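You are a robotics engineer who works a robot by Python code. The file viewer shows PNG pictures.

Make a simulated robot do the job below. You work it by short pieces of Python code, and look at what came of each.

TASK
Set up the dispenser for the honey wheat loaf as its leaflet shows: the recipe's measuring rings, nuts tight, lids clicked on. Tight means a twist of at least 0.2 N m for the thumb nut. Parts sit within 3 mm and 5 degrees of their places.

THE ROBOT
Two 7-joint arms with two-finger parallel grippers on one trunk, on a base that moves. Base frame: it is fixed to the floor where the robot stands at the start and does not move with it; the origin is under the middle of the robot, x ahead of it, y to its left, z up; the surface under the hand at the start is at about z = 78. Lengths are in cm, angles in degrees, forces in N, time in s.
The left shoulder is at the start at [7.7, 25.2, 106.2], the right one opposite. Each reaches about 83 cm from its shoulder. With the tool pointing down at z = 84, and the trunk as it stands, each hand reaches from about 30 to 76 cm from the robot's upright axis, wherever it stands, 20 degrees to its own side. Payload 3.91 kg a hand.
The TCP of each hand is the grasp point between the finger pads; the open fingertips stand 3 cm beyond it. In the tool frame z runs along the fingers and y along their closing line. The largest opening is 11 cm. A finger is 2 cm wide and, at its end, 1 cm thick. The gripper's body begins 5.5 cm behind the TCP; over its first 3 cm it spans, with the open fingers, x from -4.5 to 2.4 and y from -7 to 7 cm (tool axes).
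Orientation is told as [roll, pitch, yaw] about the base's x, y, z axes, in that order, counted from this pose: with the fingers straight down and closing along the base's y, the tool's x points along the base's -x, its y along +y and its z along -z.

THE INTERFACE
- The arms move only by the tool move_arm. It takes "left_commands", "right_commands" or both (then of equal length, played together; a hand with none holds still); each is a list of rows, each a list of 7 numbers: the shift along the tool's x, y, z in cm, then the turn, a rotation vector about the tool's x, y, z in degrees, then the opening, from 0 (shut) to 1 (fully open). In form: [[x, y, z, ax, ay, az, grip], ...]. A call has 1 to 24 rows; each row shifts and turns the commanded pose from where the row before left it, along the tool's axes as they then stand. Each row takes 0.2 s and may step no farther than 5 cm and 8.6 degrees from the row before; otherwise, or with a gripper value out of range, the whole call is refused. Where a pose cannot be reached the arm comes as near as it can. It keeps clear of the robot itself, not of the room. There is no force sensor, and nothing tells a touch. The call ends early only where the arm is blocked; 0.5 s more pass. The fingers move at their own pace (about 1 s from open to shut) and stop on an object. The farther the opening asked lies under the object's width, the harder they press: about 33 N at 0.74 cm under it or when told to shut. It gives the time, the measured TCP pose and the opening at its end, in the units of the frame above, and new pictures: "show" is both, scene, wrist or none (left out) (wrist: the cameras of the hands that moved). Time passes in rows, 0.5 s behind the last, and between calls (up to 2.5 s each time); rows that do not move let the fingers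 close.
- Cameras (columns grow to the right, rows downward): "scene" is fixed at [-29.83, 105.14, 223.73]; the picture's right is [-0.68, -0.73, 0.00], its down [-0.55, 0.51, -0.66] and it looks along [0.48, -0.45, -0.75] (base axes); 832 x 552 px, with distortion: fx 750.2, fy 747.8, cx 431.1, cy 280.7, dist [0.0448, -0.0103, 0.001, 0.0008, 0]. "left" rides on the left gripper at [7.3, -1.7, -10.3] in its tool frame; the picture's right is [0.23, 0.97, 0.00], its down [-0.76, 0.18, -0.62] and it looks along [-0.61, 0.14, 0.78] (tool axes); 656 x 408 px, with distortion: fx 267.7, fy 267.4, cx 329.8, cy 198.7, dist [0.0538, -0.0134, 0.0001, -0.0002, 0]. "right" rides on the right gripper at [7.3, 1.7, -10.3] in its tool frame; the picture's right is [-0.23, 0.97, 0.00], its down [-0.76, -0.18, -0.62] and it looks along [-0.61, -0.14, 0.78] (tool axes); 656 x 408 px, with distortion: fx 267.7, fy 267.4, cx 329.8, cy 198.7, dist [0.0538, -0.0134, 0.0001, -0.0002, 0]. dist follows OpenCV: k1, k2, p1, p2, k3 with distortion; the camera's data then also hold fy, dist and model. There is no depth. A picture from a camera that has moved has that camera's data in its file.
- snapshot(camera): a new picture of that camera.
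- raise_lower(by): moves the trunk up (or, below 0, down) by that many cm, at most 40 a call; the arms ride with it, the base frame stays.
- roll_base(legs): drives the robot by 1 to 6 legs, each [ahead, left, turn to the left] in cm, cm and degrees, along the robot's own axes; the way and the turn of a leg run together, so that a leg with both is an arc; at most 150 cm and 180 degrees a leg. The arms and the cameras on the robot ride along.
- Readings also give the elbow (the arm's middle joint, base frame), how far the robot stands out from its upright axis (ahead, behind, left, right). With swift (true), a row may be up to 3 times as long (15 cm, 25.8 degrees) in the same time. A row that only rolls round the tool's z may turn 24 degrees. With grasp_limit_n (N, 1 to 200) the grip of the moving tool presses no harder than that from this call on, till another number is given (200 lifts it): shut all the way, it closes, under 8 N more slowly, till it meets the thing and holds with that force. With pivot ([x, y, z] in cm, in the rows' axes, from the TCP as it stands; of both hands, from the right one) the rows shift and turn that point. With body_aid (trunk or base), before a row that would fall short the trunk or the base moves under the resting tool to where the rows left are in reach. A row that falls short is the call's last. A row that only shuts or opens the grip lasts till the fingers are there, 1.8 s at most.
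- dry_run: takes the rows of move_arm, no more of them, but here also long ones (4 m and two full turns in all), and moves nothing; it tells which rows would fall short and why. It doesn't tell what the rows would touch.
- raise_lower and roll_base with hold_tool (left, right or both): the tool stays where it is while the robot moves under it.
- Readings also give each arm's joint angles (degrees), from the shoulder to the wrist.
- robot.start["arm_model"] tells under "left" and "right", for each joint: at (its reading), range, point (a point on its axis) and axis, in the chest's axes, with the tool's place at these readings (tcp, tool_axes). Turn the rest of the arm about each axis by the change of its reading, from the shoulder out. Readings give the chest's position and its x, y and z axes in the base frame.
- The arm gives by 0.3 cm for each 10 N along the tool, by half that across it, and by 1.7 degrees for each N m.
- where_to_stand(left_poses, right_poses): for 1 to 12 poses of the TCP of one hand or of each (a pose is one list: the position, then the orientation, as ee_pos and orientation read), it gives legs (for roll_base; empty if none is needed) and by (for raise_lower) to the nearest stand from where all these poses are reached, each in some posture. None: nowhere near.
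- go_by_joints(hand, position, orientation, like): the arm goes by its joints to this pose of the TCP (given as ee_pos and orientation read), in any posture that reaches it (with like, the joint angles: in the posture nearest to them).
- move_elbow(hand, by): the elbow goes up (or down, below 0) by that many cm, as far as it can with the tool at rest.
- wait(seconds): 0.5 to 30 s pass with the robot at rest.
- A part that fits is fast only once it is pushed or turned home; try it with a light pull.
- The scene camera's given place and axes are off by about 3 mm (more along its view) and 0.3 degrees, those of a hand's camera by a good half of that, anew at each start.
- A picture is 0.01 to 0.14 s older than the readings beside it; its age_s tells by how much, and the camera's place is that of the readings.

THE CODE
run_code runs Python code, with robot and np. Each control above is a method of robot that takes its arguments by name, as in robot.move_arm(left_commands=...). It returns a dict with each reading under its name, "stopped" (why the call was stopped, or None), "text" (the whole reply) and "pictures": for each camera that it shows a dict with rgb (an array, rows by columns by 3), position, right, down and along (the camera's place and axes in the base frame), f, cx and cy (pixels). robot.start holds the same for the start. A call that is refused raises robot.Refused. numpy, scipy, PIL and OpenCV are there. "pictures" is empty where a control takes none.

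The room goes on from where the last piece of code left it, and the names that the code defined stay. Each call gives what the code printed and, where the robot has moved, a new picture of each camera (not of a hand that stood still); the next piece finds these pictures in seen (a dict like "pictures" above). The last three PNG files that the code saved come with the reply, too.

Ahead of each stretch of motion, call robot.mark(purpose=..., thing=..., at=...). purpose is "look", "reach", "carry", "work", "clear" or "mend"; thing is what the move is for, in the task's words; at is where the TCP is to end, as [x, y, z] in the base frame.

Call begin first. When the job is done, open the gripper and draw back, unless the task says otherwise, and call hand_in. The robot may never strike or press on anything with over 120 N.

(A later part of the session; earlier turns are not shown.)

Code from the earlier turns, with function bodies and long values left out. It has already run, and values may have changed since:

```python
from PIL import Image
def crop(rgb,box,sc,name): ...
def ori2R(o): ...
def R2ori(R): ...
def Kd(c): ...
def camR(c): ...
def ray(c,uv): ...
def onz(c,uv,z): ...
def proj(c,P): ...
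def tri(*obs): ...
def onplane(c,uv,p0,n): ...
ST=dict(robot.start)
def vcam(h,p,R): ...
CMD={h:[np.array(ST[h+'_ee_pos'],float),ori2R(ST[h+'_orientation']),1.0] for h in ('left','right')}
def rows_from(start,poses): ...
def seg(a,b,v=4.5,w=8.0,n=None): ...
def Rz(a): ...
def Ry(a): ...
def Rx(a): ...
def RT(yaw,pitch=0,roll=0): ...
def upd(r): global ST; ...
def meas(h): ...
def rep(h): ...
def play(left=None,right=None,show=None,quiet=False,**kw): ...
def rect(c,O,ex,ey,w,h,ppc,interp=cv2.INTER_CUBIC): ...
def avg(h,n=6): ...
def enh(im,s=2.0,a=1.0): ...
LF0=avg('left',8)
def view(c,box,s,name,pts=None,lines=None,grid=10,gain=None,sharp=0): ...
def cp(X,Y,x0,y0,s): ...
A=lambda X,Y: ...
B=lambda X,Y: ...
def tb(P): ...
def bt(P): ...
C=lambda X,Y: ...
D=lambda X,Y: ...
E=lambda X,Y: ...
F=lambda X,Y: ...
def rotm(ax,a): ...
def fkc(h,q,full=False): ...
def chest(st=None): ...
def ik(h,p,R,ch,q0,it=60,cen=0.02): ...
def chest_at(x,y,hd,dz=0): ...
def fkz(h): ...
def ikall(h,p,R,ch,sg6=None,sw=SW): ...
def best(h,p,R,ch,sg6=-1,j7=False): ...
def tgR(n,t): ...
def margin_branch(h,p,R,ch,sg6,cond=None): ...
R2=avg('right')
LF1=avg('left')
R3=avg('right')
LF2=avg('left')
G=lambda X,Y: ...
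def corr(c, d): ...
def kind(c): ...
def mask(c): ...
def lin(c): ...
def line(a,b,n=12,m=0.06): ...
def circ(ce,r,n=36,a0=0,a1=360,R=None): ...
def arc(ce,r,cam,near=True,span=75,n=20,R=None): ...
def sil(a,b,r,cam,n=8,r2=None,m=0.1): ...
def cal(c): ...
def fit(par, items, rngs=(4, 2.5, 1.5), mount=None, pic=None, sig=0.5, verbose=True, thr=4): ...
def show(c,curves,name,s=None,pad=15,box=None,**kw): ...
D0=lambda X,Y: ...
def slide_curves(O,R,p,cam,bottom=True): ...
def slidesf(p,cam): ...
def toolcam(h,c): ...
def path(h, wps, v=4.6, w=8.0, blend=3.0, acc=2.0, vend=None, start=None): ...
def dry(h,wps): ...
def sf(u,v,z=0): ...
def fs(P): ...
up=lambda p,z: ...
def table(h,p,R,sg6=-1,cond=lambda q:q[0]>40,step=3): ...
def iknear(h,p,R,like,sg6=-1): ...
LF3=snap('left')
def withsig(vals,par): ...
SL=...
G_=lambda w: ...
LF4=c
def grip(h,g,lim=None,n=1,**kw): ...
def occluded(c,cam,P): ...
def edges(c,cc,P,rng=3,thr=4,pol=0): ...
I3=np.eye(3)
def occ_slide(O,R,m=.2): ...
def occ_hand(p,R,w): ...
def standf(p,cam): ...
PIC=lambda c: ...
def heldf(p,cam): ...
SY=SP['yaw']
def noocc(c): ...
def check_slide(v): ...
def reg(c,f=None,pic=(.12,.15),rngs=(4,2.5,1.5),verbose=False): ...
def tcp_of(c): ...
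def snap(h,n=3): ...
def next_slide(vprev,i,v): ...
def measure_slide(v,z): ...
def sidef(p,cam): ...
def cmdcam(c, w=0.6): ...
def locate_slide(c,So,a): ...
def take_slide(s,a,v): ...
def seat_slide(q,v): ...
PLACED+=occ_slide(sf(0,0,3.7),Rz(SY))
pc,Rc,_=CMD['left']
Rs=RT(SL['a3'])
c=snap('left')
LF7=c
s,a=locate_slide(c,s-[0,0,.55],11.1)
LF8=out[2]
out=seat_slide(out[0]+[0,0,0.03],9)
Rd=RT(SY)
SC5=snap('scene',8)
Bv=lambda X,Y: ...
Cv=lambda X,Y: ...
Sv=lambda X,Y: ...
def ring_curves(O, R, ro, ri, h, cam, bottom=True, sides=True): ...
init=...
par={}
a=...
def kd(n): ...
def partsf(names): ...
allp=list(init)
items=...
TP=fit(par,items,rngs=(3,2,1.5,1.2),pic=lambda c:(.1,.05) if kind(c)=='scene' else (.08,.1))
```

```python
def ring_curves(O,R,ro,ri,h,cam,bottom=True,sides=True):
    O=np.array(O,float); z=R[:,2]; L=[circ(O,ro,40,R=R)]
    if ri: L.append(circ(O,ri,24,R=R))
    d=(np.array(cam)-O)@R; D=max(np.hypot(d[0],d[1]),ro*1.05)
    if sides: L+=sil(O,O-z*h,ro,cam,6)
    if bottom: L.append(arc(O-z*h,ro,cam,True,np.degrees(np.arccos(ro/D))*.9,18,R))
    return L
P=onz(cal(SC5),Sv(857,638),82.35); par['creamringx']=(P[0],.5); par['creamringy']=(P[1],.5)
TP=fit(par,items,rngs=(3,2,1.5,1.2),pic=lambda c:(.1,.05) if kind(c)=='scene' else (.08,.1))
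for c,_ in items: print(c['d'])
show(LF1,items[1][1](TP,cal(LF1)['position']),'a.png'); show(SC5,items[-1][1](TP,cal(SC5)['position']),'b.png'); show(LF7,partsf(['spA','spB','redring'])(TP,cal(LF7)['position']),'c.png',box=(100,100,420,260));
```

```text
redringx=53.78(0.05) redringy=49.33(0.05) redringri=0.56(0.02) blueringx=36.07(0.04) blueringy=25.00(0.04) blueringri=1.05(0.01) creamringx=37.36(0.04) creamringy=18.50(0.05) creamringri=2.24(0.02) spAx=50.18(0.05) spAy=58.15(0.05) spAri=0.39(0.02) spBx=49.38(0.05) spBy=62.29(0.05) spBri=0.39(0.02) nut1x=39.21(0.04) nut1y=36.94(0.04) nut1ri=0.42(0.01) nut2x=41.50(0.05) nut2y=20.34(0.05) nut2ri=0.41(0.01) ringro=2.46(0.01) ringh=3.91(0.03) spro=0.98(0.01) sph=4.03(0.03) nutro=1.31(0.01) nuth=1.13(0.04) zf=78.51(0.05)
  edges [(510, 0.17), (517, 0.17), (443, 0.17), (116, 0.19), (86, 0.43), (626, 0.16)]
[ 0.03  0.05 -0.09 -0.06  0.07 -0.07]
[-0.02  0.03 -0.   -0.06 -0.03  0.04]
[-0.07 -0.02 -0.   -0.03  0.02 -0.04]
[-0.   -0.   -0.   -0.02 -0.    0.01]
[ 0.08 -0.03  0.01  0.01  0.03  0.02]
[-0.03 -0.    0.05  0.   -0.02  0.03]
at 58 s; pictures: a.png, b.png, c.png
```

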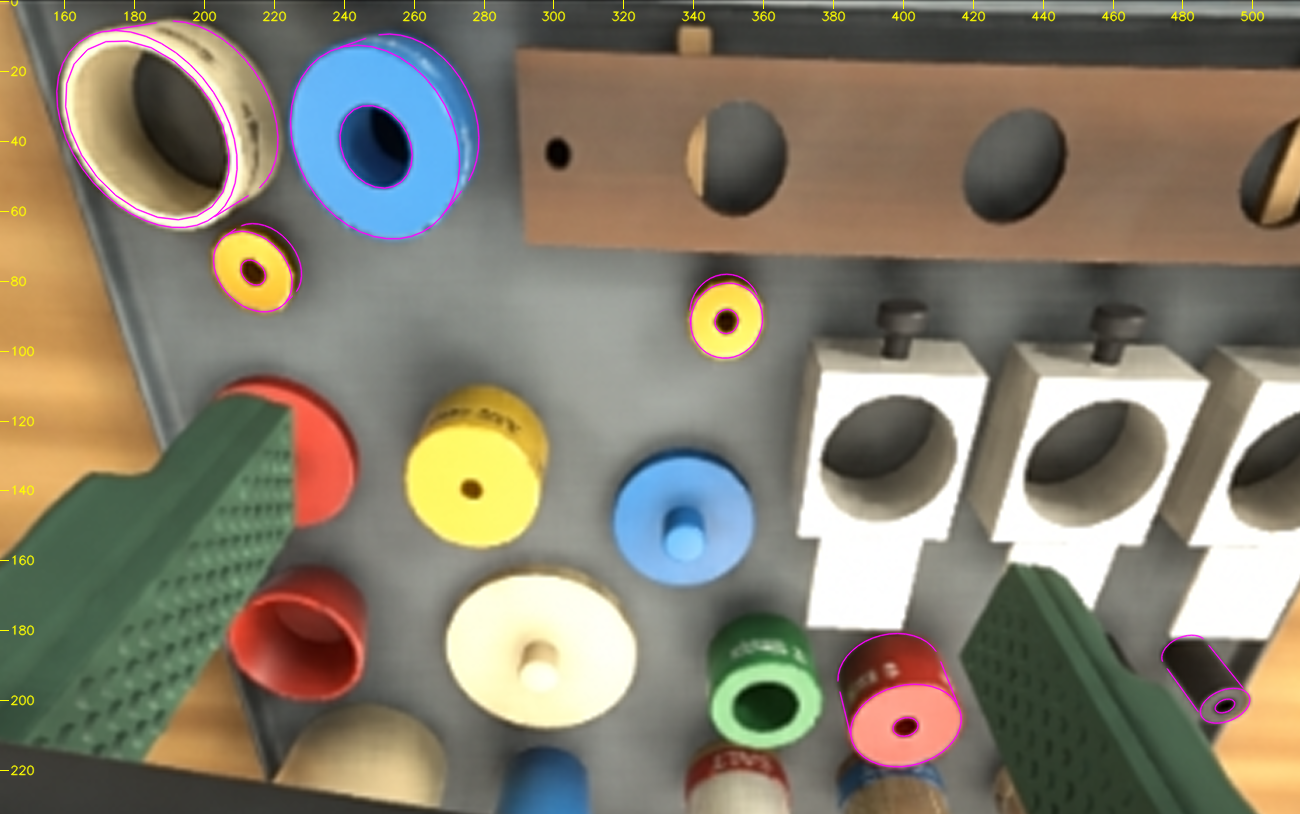

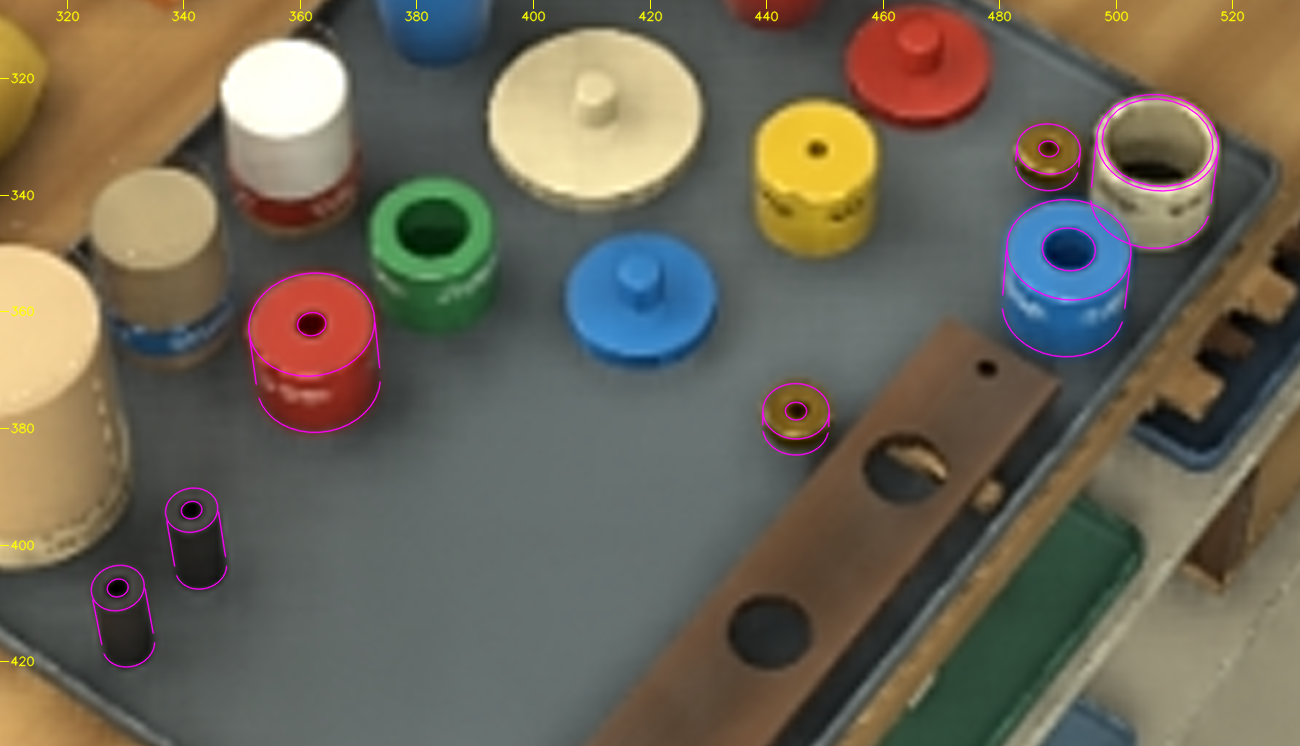

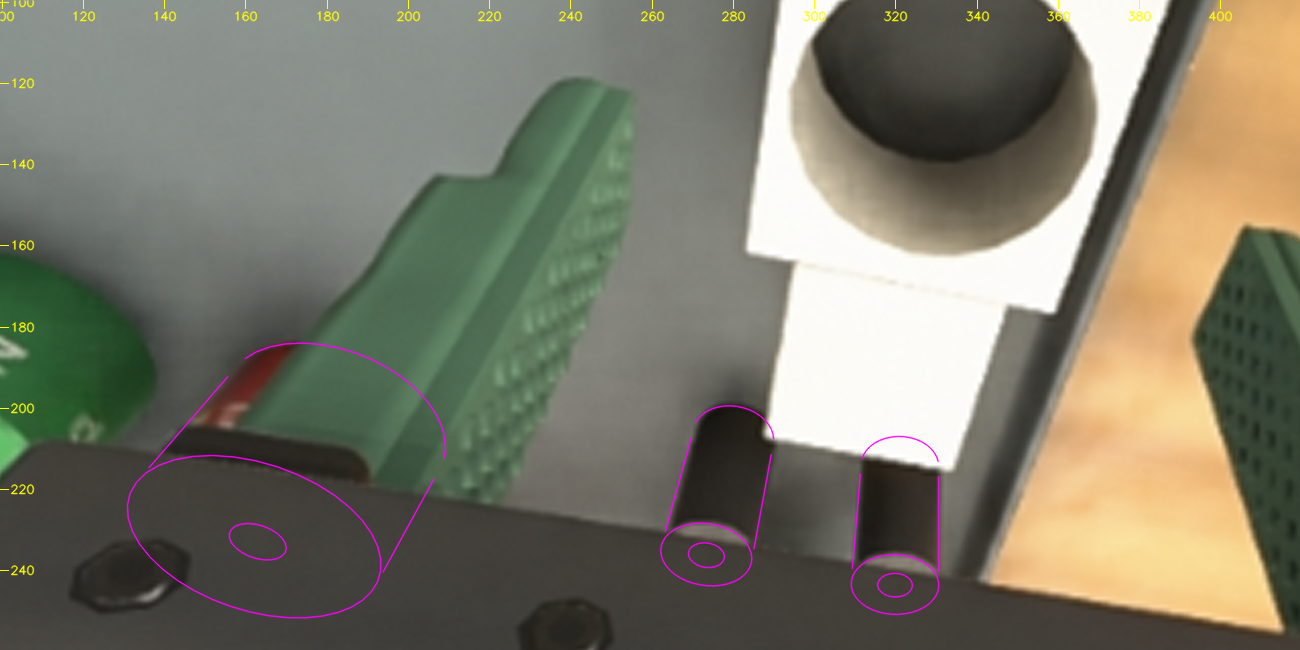

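```python
sc5=cal(SC5)
for n,a,b in [('big',Cv(1043,733),C(198,867)),('yeast',Cv(431,661),C(389,731)),('creamcup',Bv(238,1020),Sv(160,166)),('bluecup',Bv(504,965),C(718,376)),('redcup',Bv(185,656),Sv(397,394)),('redlid',Bv(160,398),Sv(573,514)),('bluelid',Bv(750,441),Sv(237,794)),('creamlid',Bv(505,679),Sv(182,571))]:
    P,e_=tri((cal(LF2),a),(sc5,b)); print(n,P,tb(P),e_)
P,e_=tri((cal(LF8),(631,277)),(sc5,C(545,574))); print('salt',P,tb(P),e_)
view(R3,(500,20,656,140),8,'a.png',gain=.8,sharp=.6); view(R2,(480,0,656,150),7,'b.png',gain=.8,sharp=.6); view(LF8,(440,150,656,310),6,'c.png',sharp=.4);
```

```text
big [57.35 60.89 89.35] [67.92 48.83 89.35] [0.48 0.27]
yeast [60.23 51.7  85.15] [68.99 39.26 85.15] [0.13 0.08]
creamcup [65.1  25.06 88.64] [68.68 12.18 88.64] [1.36 0.77]
bluecup [64.31 34.09 85.41] [69.64 21.19 85.41] [0.34 0.21]
redcup [55.9  22.26 82.12] [59.12 11.18 82.12] [0.8  0.43]
redlid [48.59 20.84 80.95] [51.67 11.19 80.95] [0.13 0.06]
bluelid [47.66 37.47 80.93] [53.93 27.68 80.93] [0.18 0.09]
creamlid [55.83 32.58 81.1 ] [61.02 21.33 81.1 ] [0.32 0.19]
salt [61.45 43.97 85.37] [68.71 31.43 85.37] [1.62 0.92]
at 58 s; pictures: a.png, b.png, c.png
```

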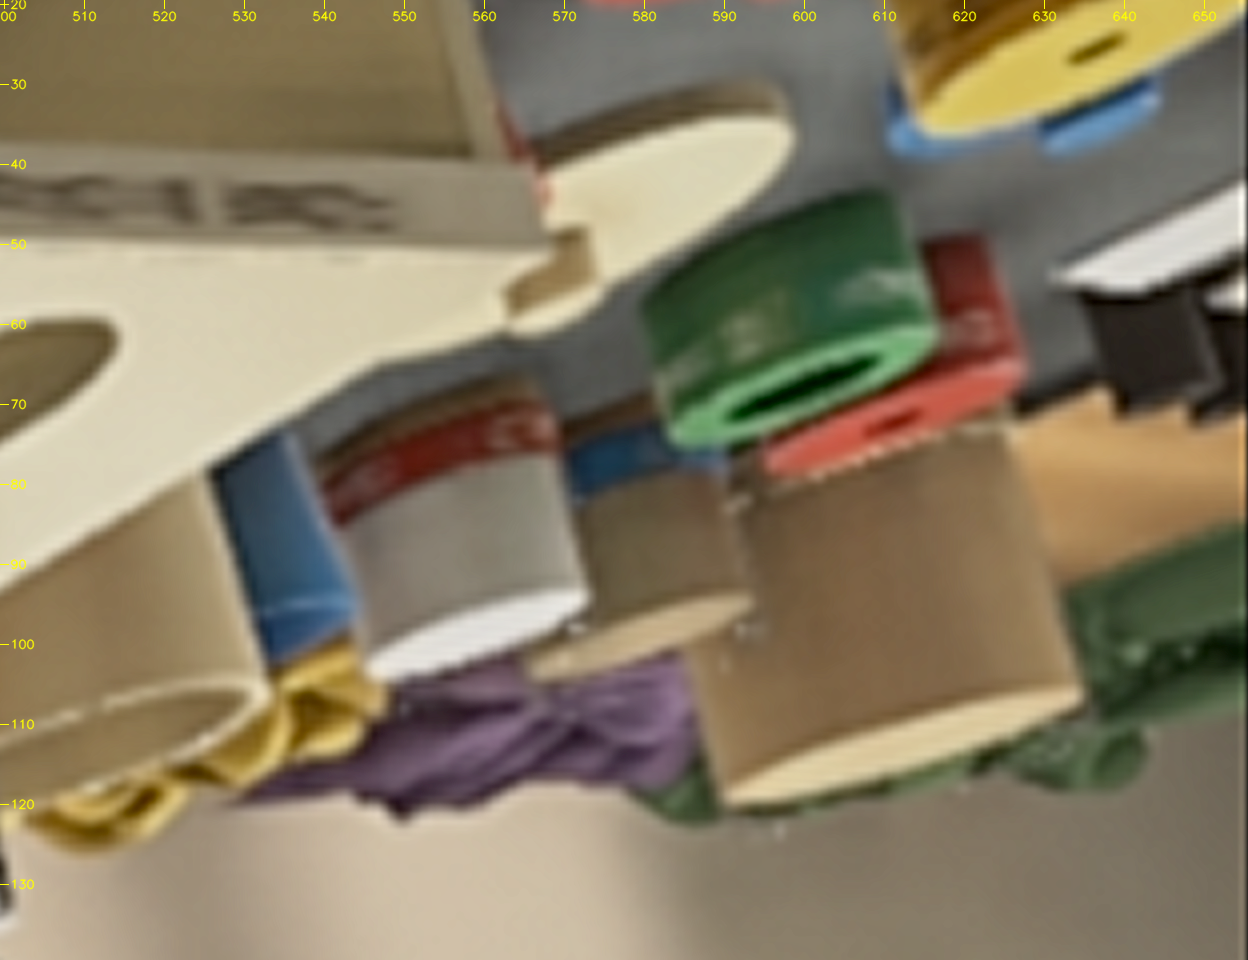

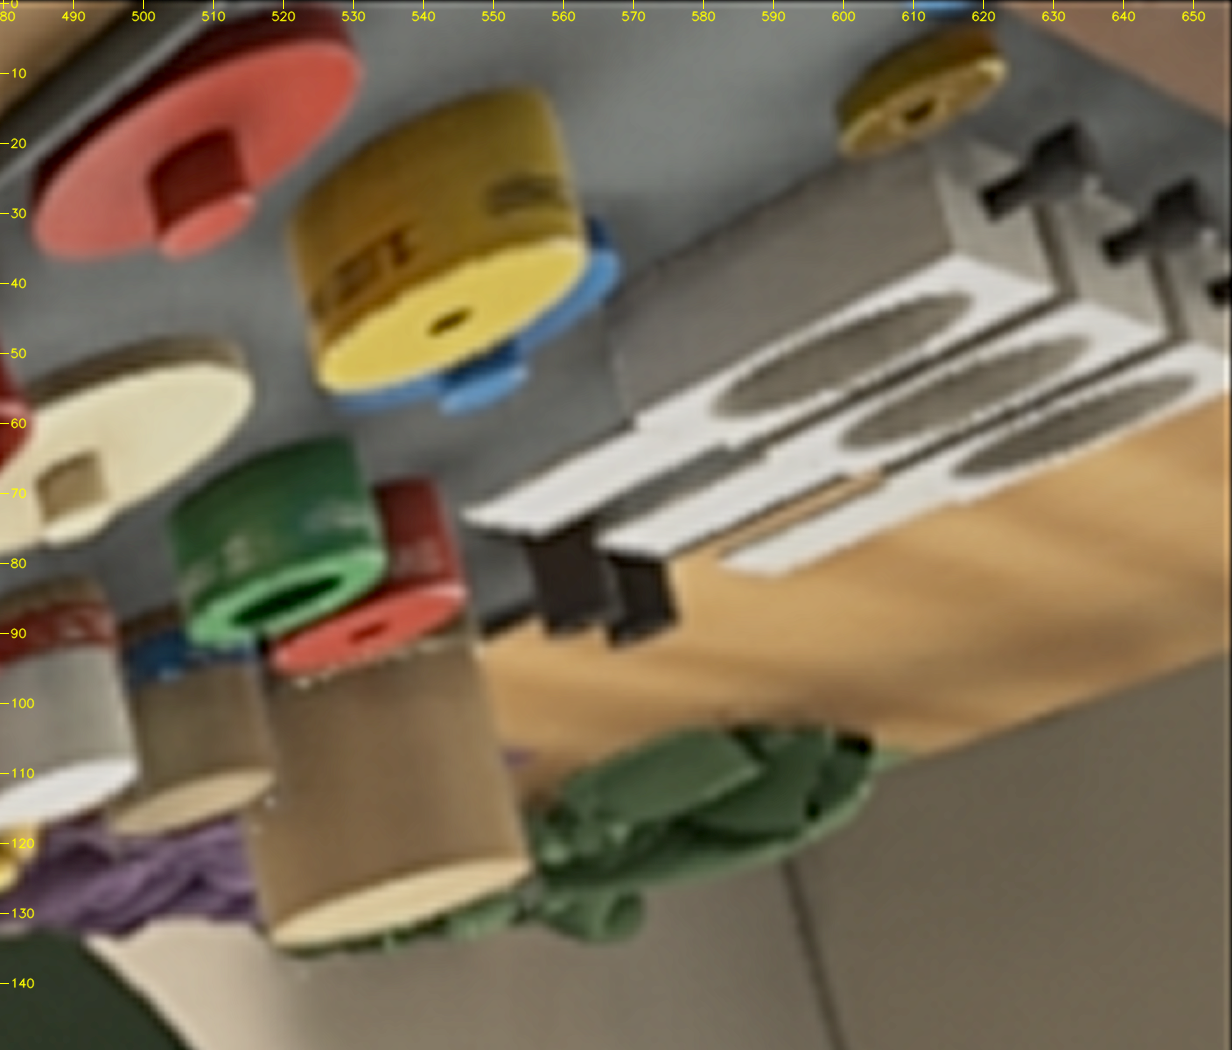

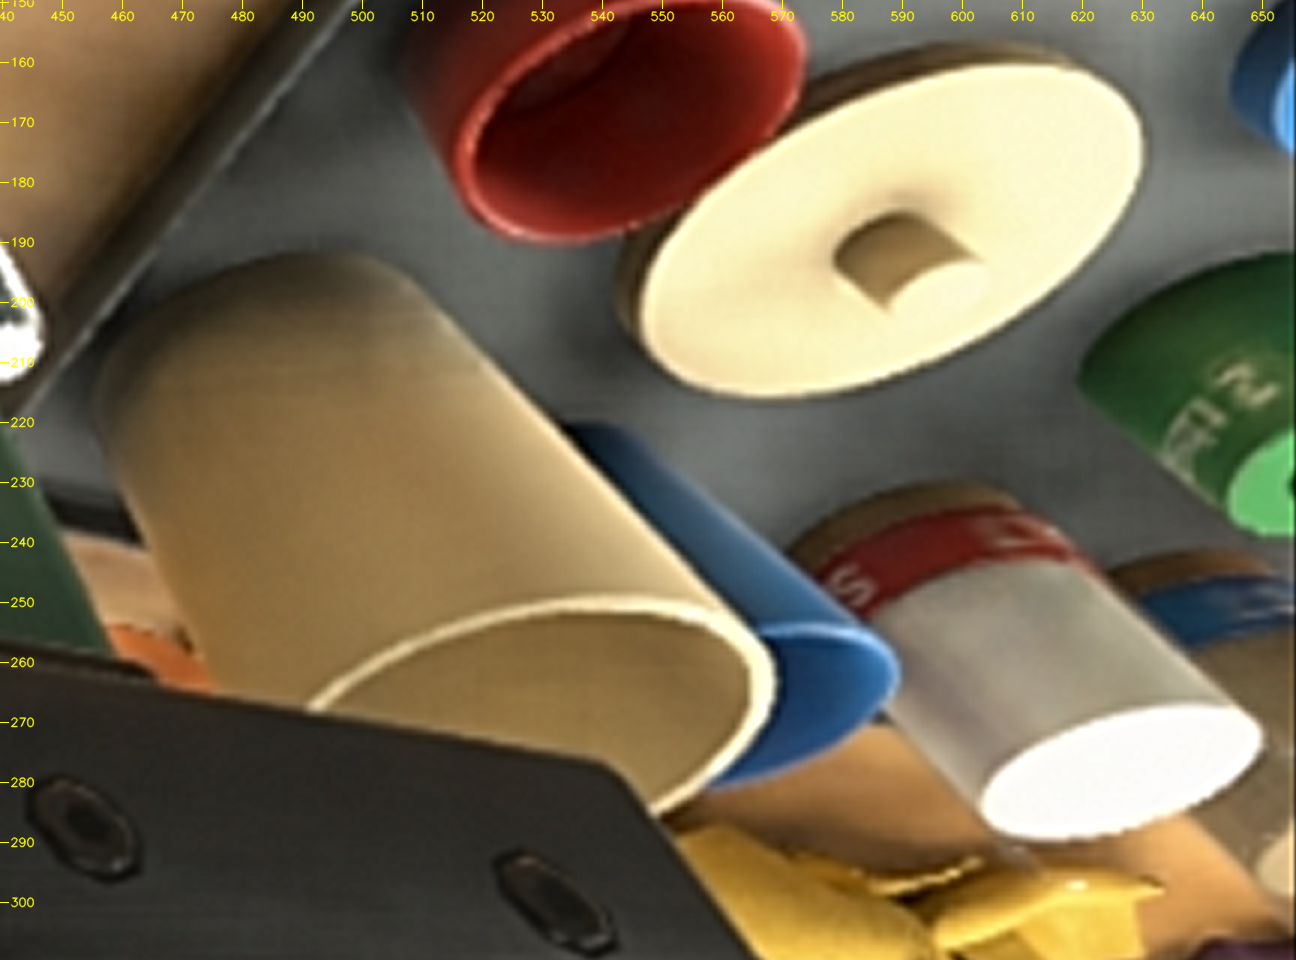

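```python
ZF=78.52; RH=3.85
def tipto(tip,R): return np.array(tip,float)-3*R[:,2]
rc=np.array([TP['creamringx'],TP['creamringy'],ZF+RH]); Rr=RT(11+30,20)
pg=tipto(rc-[0,0,1.1],Rr); ph=pg+[0,0,3.5]
print(tb(pg)); table('left',ph,Rr,cond=lambda q:q[0]>40 and q[2]<0,step=2); table('left',pg,Rr,cond=lambda q:q[0]>40 and q[2]<0,step=2)
pc=CMD['left'][0]; Rp=RT(11+20,20)
print(dry('left',[(up(pc,103),Rd),(bt([52,2,100]),RT(25,12)),(ph+bt([1.5,-1,3]),Rr),(ph,Rr),(pg,Rr),(ph,Rr),(ph+bt([3,-1,4]),Rr),(bt([54,0,104]),Rp),(tipto(sf(0,9,10),Rp),Rp),(tipto(sf(0,9,4.2),Rp),Rp)]))
```

```text
[41.09 11.55 84.09]
 d=28.3
    [ 141.   99. -137.  139.   92.  -78.   90.] elbow [ 31.  40. 112.] 5
    [ 84.  96. -84. 139.  94. -71.  89.] elbow [ 32.  40. 116.] 5
 d=29.7
    [ 126.   94. -132.  136.   88.  -69.   89.] elbow [ 33.  40. 114.] 8
every row is in reach
at 58 s; pictures: scene
```

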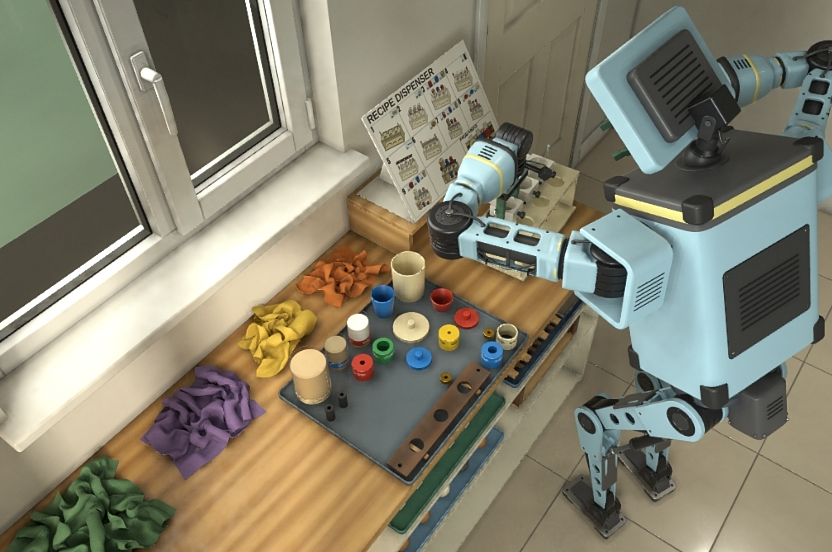

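```python
pc,Rc,_=CMD['left']; p2=pc+Rz(SY)@[0.15,0,-0.03]
play(left=[(p2,Rc,0)],quiet=True)
robot.mark(purpose='clear',thing='slide',at=sf(0,9,12).tolist())
grip('left',G_(6.6),quiet=True)
PLACED+=occ_slide(sf(0,9,3.7),Rz(SY))
robot.mark(purpose='reach',thing='cream measuring ring (1/4 cup)',at=pg.tolist())
play(left=path('left',[(up(p2,104.5),Rc),(bt([51,2,101]),RT(25,12),G_(6.4)),(ph+bt([1.2,-1,2.5]),Rr),(ph,Rr,None,2.5)],blend=2.0),show='wrist')
c=snap('left'); cmdcam(c); LF10=c
def locate_round(c,O,ro,ri,h,sz=.08,rngs=(5,3,2,1.5),tilt=0.01,free=0.02,**kw):
    f=lambda p,cam:ring_curves((p['x'],p['y'],p['z']),Ry(p['pit'])@Rx(p['rol']),p['ro'],p['ri'] if ri else 0,h,cam,**kw)
    cs=c if isinstance(c,list) else [c]
    H=fit(dict(x=(O[0],.5),y=(O[1],.5),z=(O[2],sz),ro=(ro,free),ri=(ri,free),pit=(0,tilt),rol=(0,tilt)),[(k,f) for k in cs],rngs=rngs)
    return np.array([H['x'],H['y'],H['z']]),H,f
q,H,f=locate_round(c,rc,2.43,2.15,RH,free=.1,sides=False,bottom=False); print(q-rc)
show(c,f(H,cal(c)['position']),'a.png',pad=100);
```

```text
left pos [38.06 19.33 87.52] ori [-0.1, 20.1, 41.2] w 6.42 | meas-cmd [-0.07  0.16 -0.07] [-0.14  0.01  0.23] | J [88.3, 96.4, -87.5, 139.2, 94.1, -71.2, 89.0] stopped None t 62.0
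x=37.48(0.01) y=18.63(0.02) z=82.38(0.08) ro=2.50(0.02) ri=2.15(0.02) pit=0.00(0.01) rol=-0.00(0.01)
  edges [(64, 0.08)]
[0.12 0.13 0.01]
at 62 s; pictures: scene, left, a.png
```

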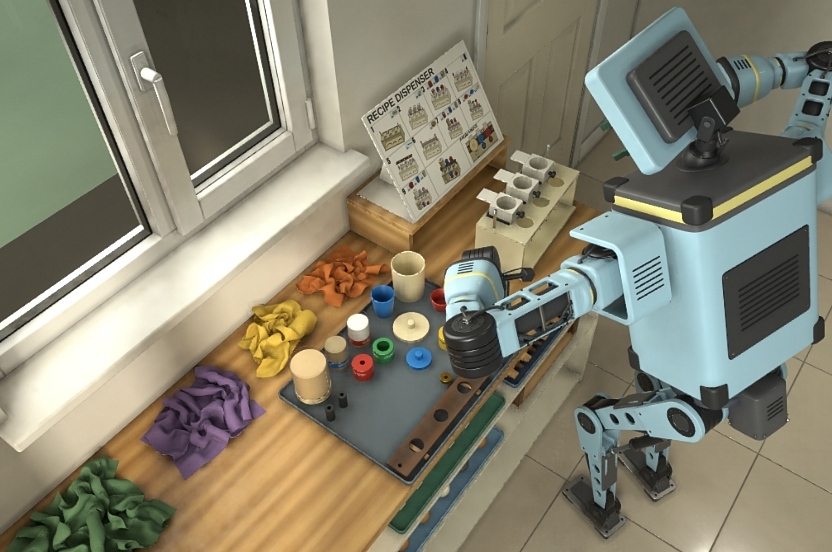

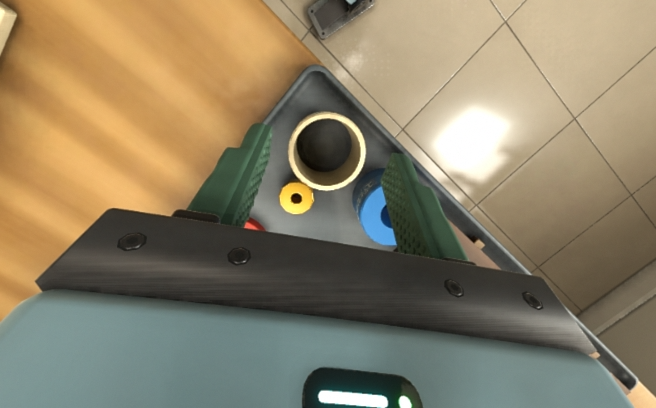

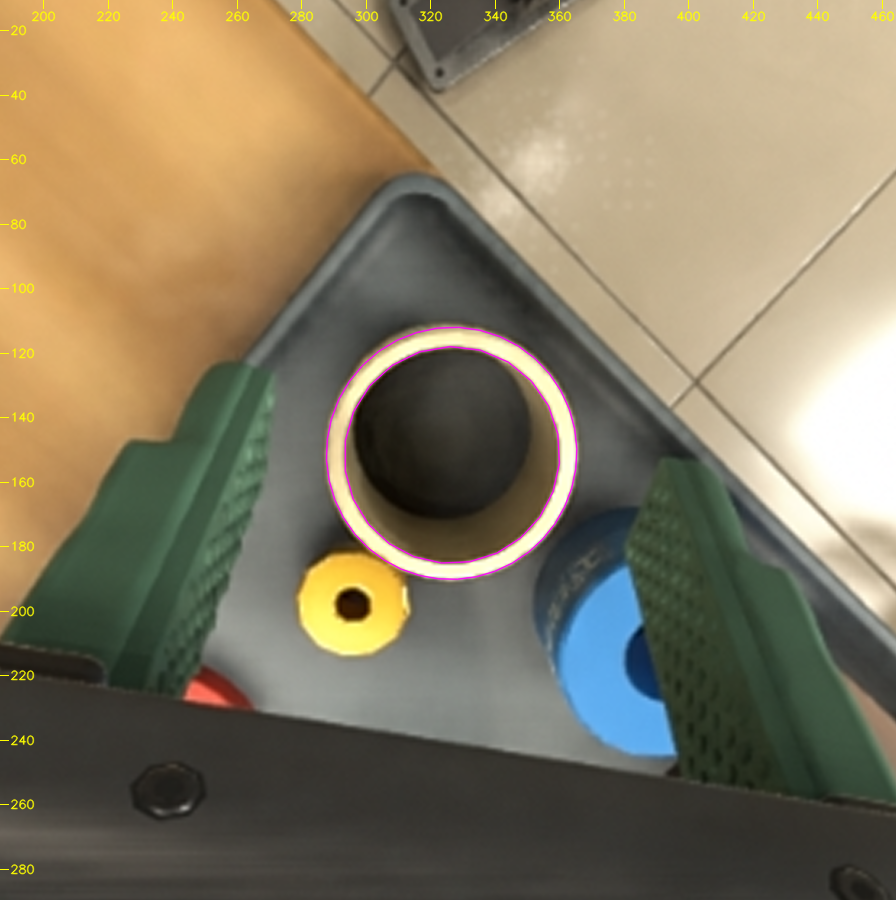

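```python
Rr=RT(11+38,20); rc=(q*0.7+rc*0.3); rc[2]=82.4
pg=tipto(rc-[0,0,1.15],Rr)
play(left=path('left',[(pg+[0,0,1.9],Rr,G_(6.0),1.5),(pg,Rr,G_(6.0),1.0)],blend=.5,acc=.8,w=14))
p,R=meas('left')
if abs(p[2]-pg[2])<0.3:
    grip('left',0,lim=15)
    c=snap('left'); cmdcam(c); LF11=c
    q,H,f=locate_round(c,rc,2.47,2.15,RH,free=.1,sides=False,bottom=False); print(q-rc)
    show(c,f(H,cal(c)['position']),'a.png',pad=100)
```

```text
left pos [37.96 19.45 83.96] ori [0.1, 20.3, 49.1] w 6.05 | meas-cmd [-0.16  0.08 -0.11] [-0.17  0.27  0.07] | J [84.0, 95.4, -91.2, 136.6, 89.4, -63.0, 94.6] stopped None t 63.1
left pos [37.97 19.44 83.96] ori [0.0, 20.3, 49.1] w 4.88 | meas-cmd [-0.15  0.07 -0.11] [-0.23  0.2   0.1 ] | J [84.0, 95.4, -91.1, 136.6, 89.3, -63.0, 94.6] stopped None t 64.1
x=37.49(0.01) y=18.54(0.02) z=82.40(0.08) ro=2.50(0.02) ri=2.16(0.02) pit=0.00(0.01) rol=-0.00(0.01)
  edges [(56, 0.16)]
[ 0.04 -0.05  0.  ]
at 64 s; pictures: scene, left, a.png
```

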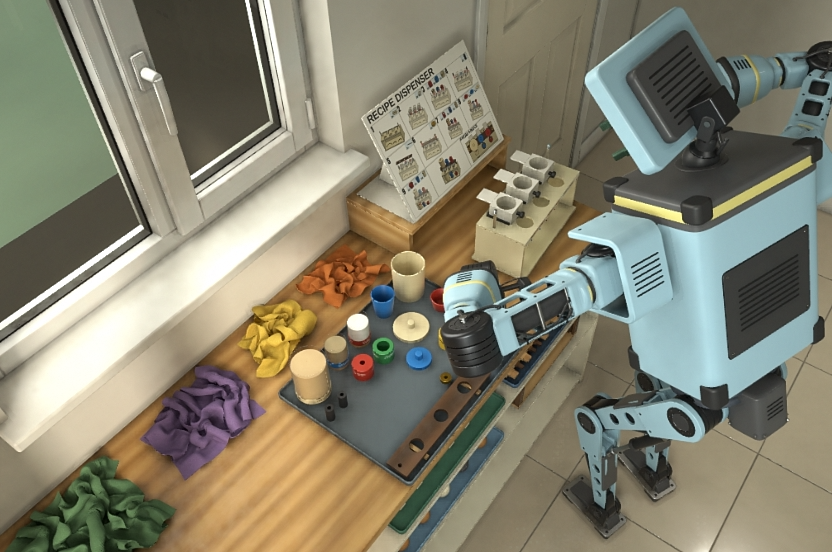

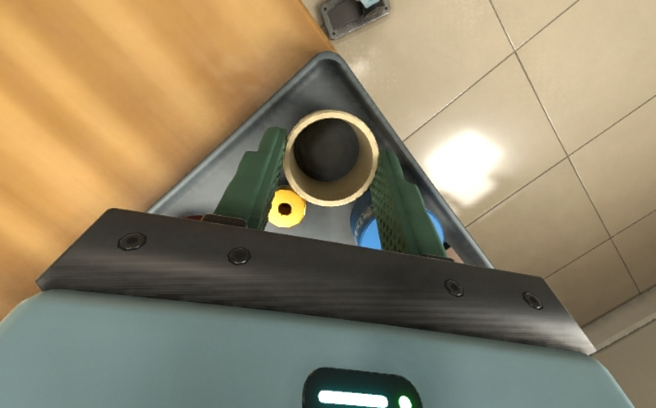

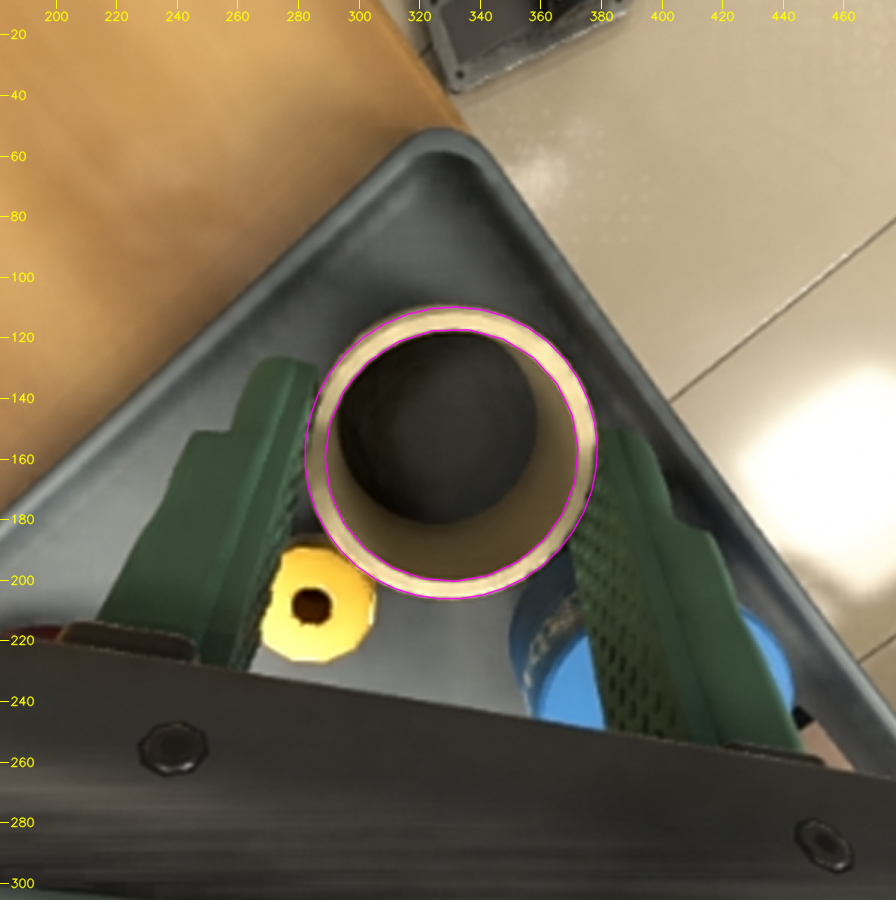

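```python
def held_off(q): pc,Rc,_=CMD['left']; return Rc.T@(q-pc)
off=held_off(q); Rp=RT(SY+10,20)
pc=CMD['left'][0]; hv=sf(0,9,3.7+0.6+RH)-Rp@off
robot.mark(purpose='carry',thing='cream measuring ring into the left slide',at=(hv-[0,0,2.9]).tolist())
play(left=path('left',[(pc+[0,0,3.5],Rr,0,3),(pc+bt([4,-1,8]),Rr),(bt([52,1,105]),Rp),(hv+[0,0,4.5]+bt([-.5,1,0]),Rp),(hv,Rp,0,2.0)],blend=2.0),show='wrist')
SLP={9:[0.,9.,0.],0:[0.,0.,0.],-9:[0.,-9.,0.]}
def slide_at(v,p=None): 
    u,vv,a=SLP[v] if p is None else p; return sf(u,vv,3.7),Rz(SY+a)
def occ_cyl(O,r,h,R=I3,m=.15): return [('cyl',np.array(O,float),R,r+m,-h-m,m)]
def ring_hover(v,ri,Oq,Rq=I3,verbose=True,name='a.png'):
    cl=snap('left',4); cr=snap('right',4); pc,Rc,_=CMD['left']; cmdcam(cl)
    ho=occ_cyl(Oq,2.48,RH)+occ_hand(pc,Rc,ST['left_width'])
    for c in (cl,cr): c['occ']=PLACED+ho
    reg(cl,pic=(.08,.12)); reg(cr)
    sl=[dict(c,occ=ho+[o for o in PLACED if o[0]=='cyl']) for c in (cl,cr)]
    fS=lambda p,cam:slide_curves(sf(p['u'],p['v'],p['z']),Rz(SY+p['a']),SL,cam,bottom=False)
    A_=fit(dict(u=(SLP[v][0],.1),v=(SLP[v][1],.1),z=(3.7,.05),a=(0,1)),[(c,fS) for c in sl],rngs=(3,2,1.5),verbose=verbose)
    rl=[dict(c,occ=occ_hand(pc,Rc,ST['left_width']+.2)) for c in (cl,cr)]
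    def fR(p,cam):
        side=np.linalg.norm((cam-Oq)[:2])>20; R=Rz(SY)@Ry(p['pit'])@Rx(p['rol'])
        return ring_curves(sf(p['u'],p['v'],p['z']),R,p['ro'],p['ri'],RH,cam,bottom=side,sides=side)
    q=fs(Oq); B_=fit(dict(u=(q[0],.3),v=(q[1],.3),z=(q[2],.2),ro=(2.49,.02),ri=(ri,.05),pit=(0,1),rol=(0,.5)),[(c,fR) for c in rl],rngs=(4,2.5,1.5),verbose=verbose)
    R=Ry(B_['pit'])@Rx(B_['rol']); bot=np.array([B_['u'],B_['v'],B_['z']])-R[:,2]*RH
    print('ring bottom - bore',bot-[A_['u'],A_['v'],A_['z']],'ring top - bore',np.array([B_['u'],B_['v'],B_['z']])-[A_['u'],A_['v'],A_['z']])
    a=show(cl,fS(A_,cal(cl)['position'])+fR(B_,cal(cl)['position']),None,s=3,box=(220,40,430,250)); x=int(proj(cr,Oq)[0]); b=show(cr,fS(A_,cal(cr)['position'])+fR(B_,cal(cr)['position']),None,s=6,box=(x-55,45,x+55,150),grid=0,gain=.8)[::-1,::-1]
    Image.fromarray(np.hstack([a,b])).save(name); return A_,B_,bot-[A_['u'],A_['v'],A_['z']],cl,cr
o=ring_hover(9,2.16,hv+Rp@off)
```

```text
left pos [ 60.06  -2.44 101.49] ori [-0.1, 19.8, 25.5] w 4.88 | meas-cmd [-0.2   0.06  0.05] [ 0.   -0.22  0.1 ] | J [111.8, 38.0, -78.4, 92.6, 108.0, -99.5, 92.0] stopped None t 67.2
u=0.04(0.02) v=8.96(0.02) z=3.73(0.02) a=-0.32(0.33)
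  edges [(20, 0.21), (63, 0.21)]
u=-0.08(0.01) v=8.89(0.01) z=8.25(0.03) ro=2.48(0.01) ri=2.16(0.01) pit=0.98(0.64) rol=-0.02(0.44)
  edges [(54, 0.22), (56, 0.5)]
ring bottom - bore [-0.18 -0.07  0.67] ring top - bore [-0.12 -0.07  4.52]
at 67 s; pictures: scene, left, a.png
```

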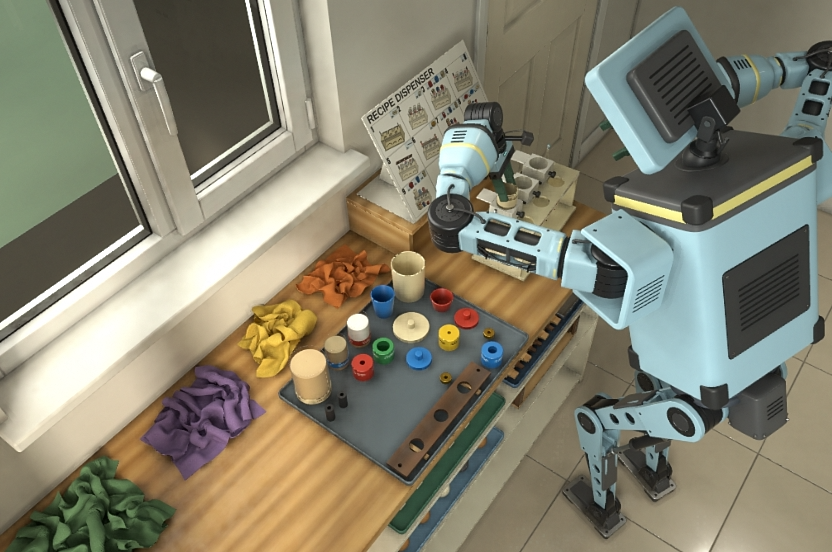

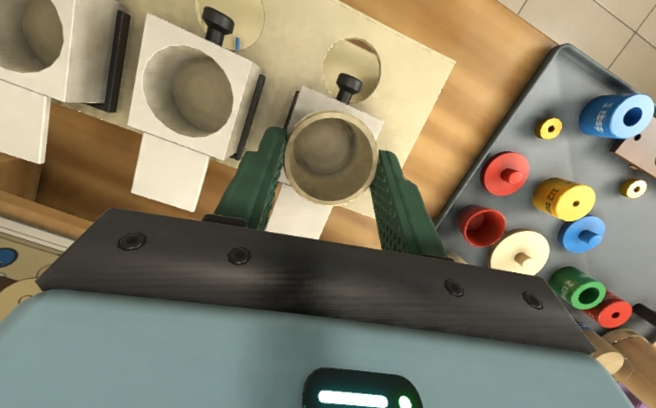

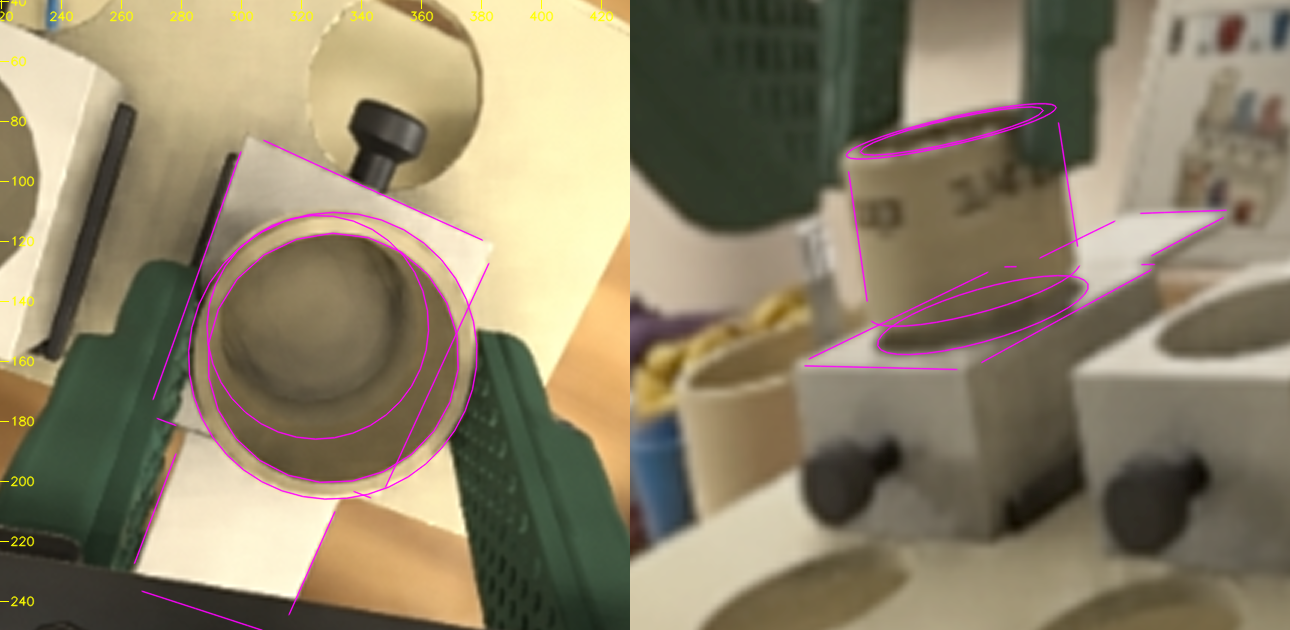

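```python
pc,Rc,_=CMD['left']; d=Rz(SY)@np.array([0.15,0.07,0])
play(left=[(pc+d-[0,0,.25],Rc,0),(pc+d-[0,0,.55],Rc,0),(pc+d-[0,0,.9],Rc,0),(pc+d-[0,0,1.3],Rc,0)],show='wrist')
o=ring_hover(9,2.16,CMD['left'][0]+Rc@off)
```

```text
left pos [ 60.44  -2.33 100.17] ori [-0.1, 20.0, 25.4] w 4.88 | meas-cmd [0.05 0.06 0.03] [-0.08 -0.04  0.  ] | J [110.4, 38.2, -78.7, 92.3, 106.8, -98.5, 91.1] stopped None t 68.3
u=0.08(0.02) v=8.96(0.02) z=3.73(0.02) a=-0.27(0.34)
  edges [(22, 0.38), (54, 0.16)]
u=0.07(0.01) v=8.97(0.01) z=7.00(0.03) ro=2.47(0.01) ri=2.14(0.01) pit=1.21(0.64) rol=-0.33(0.44)
  edges [(54, 0.18), (56, 0.47)]
ring bottom - bore [-0.1  -0.01 -0.58] ring top - bore [-0.02  0.01  3.27]
at 68 s; pictures: scene, left, a.png
```

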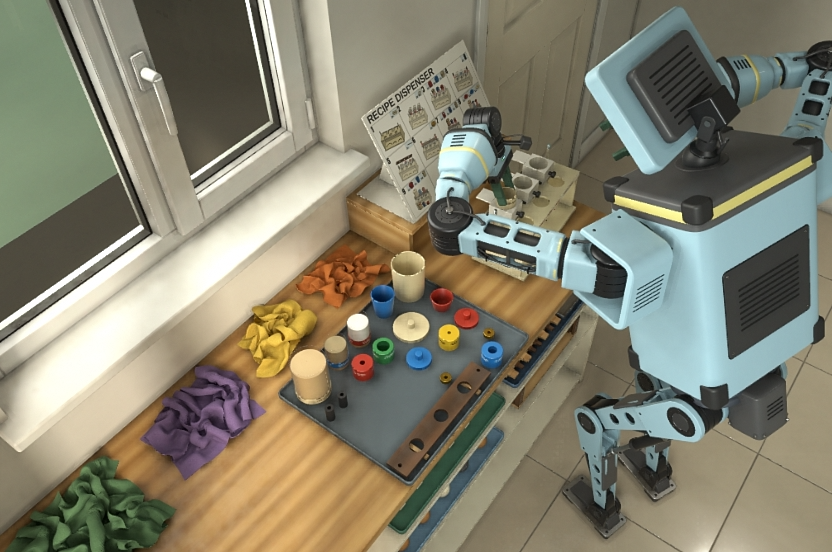

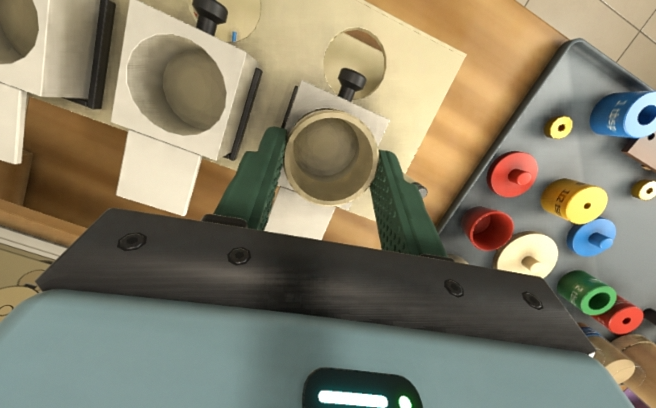

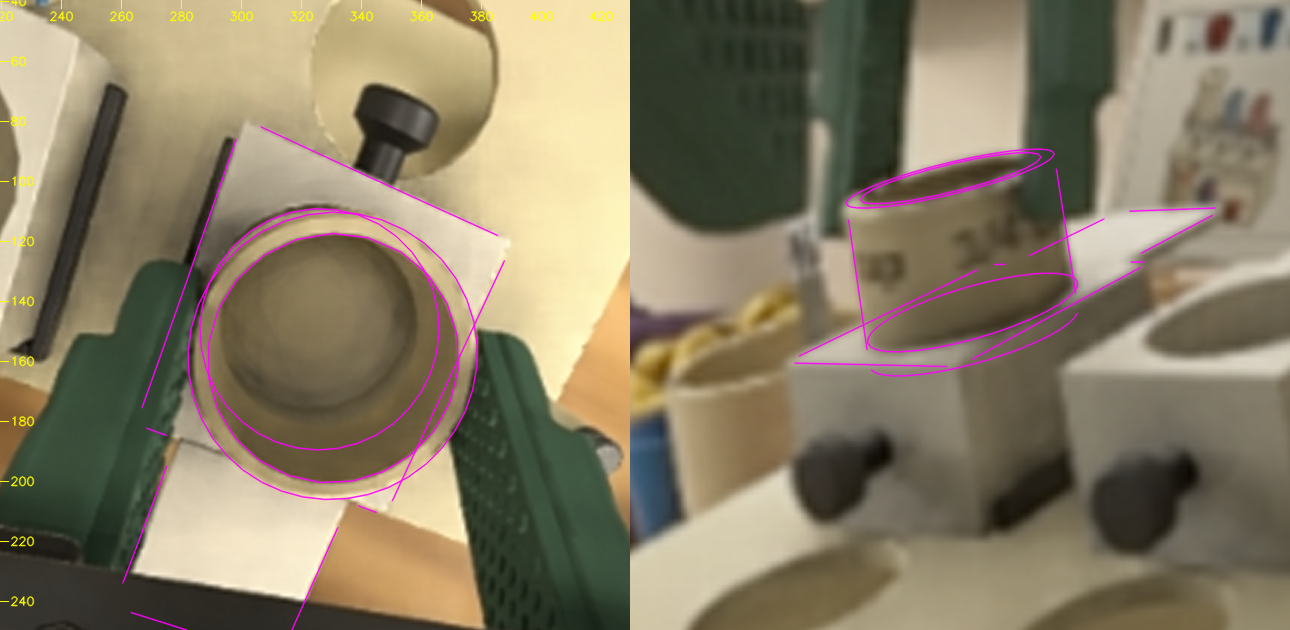

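```python
SLP[9]=[0.04,8.96,-0.3]
def finish_ring(v,dz,thing):
    pc,Rc,_=CMD['left']
    play(left=[(pc-[0,0,dz*k],Rc,0) for k in (.4,.75,1)],quiet=True); rep('left')
    robot.mark(purpose='clear',thing=thing,at=(pc+[0,0,3]).tolist())
    grip('left',G_(5.8),quiet=True)
    cr=snap('right',3); x=int(proj(cr,sf(0,v,4))[0]); Image.fromarray(view(cr,(x-80,30,x+80,150),6,None,grid=0,gain=.8)[::-1,::-1]).save('b.png')
finish_ring(9,1.55,'cream measuring ring')
rb=np.array([TP['blueringx'],TP['blueringy'],82.4])+[.08,.05,0]; Rr=RT(11+15,18); pg=tipto(rb-[0,0,1.15],Rr); ph=pg+[0,0,3.2]
pc,Rc,_=CMD['left']
wp=[(up(pc,104.5),Rc),(bt([51,4,101]),Rr,G_(6.8)),(ph+bt([1.2,-1,2.5]),Rr),(ph,Rr,None,2.5)]
d_=dry('left',wp+[(pg,Rr)]); print(d_)
if 'every' in d_:
    robot.mark(purpose='reach',thing='blue measuring ring (1 tbsp)',at=pg.tolist())
    play(left=path('left',wp,blend=2.0),show='wrist')
    c=snap('left'); cmdcam(c); LF12=c
    q,H,f=locate_round(c,rb,2.49,1.06,RH,free=.05,sides=False,bottom=False); print(q-rb)
    show(c,f(H,cal(c)['position']),'a.png',pad=100)
```

```text
left pos [60.25 -2.46 98.63] ori [-0.1, 20.0, 25.4] w 4.88 | meas-cmd [-0.14 -0.07  0.04] [-0.08 -0.04  0.  ] | J [108.9, 38.4, -79.2, 92.7, 105.6, -97.3, 90.7] stopped None t 69.4
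every row is in reach
left pos [36.9  25.38 87.31] ori [0.0, 18.2, 26.1] w 6.79 | meas-cmd [-0.09 -0.07  0.01] [-0.09  0.18  0.1 ] | J [92.8, 103.6, -93.1, 136.0, 92.8, -76.2, 64.8] stopped None t 72.9
x=36.11(0.01) y=24.93(0.02) z=82.39(0.08) ro=2.46(0.02) ri=1.07(0.01) pit=-0.00(0.01) rol=-0.00(0.01)
  edges [(64, 0.16)]
[-0.04 -0.11 -0.01]
at 73 s; pictures: scene, left, b.png, a.png
```

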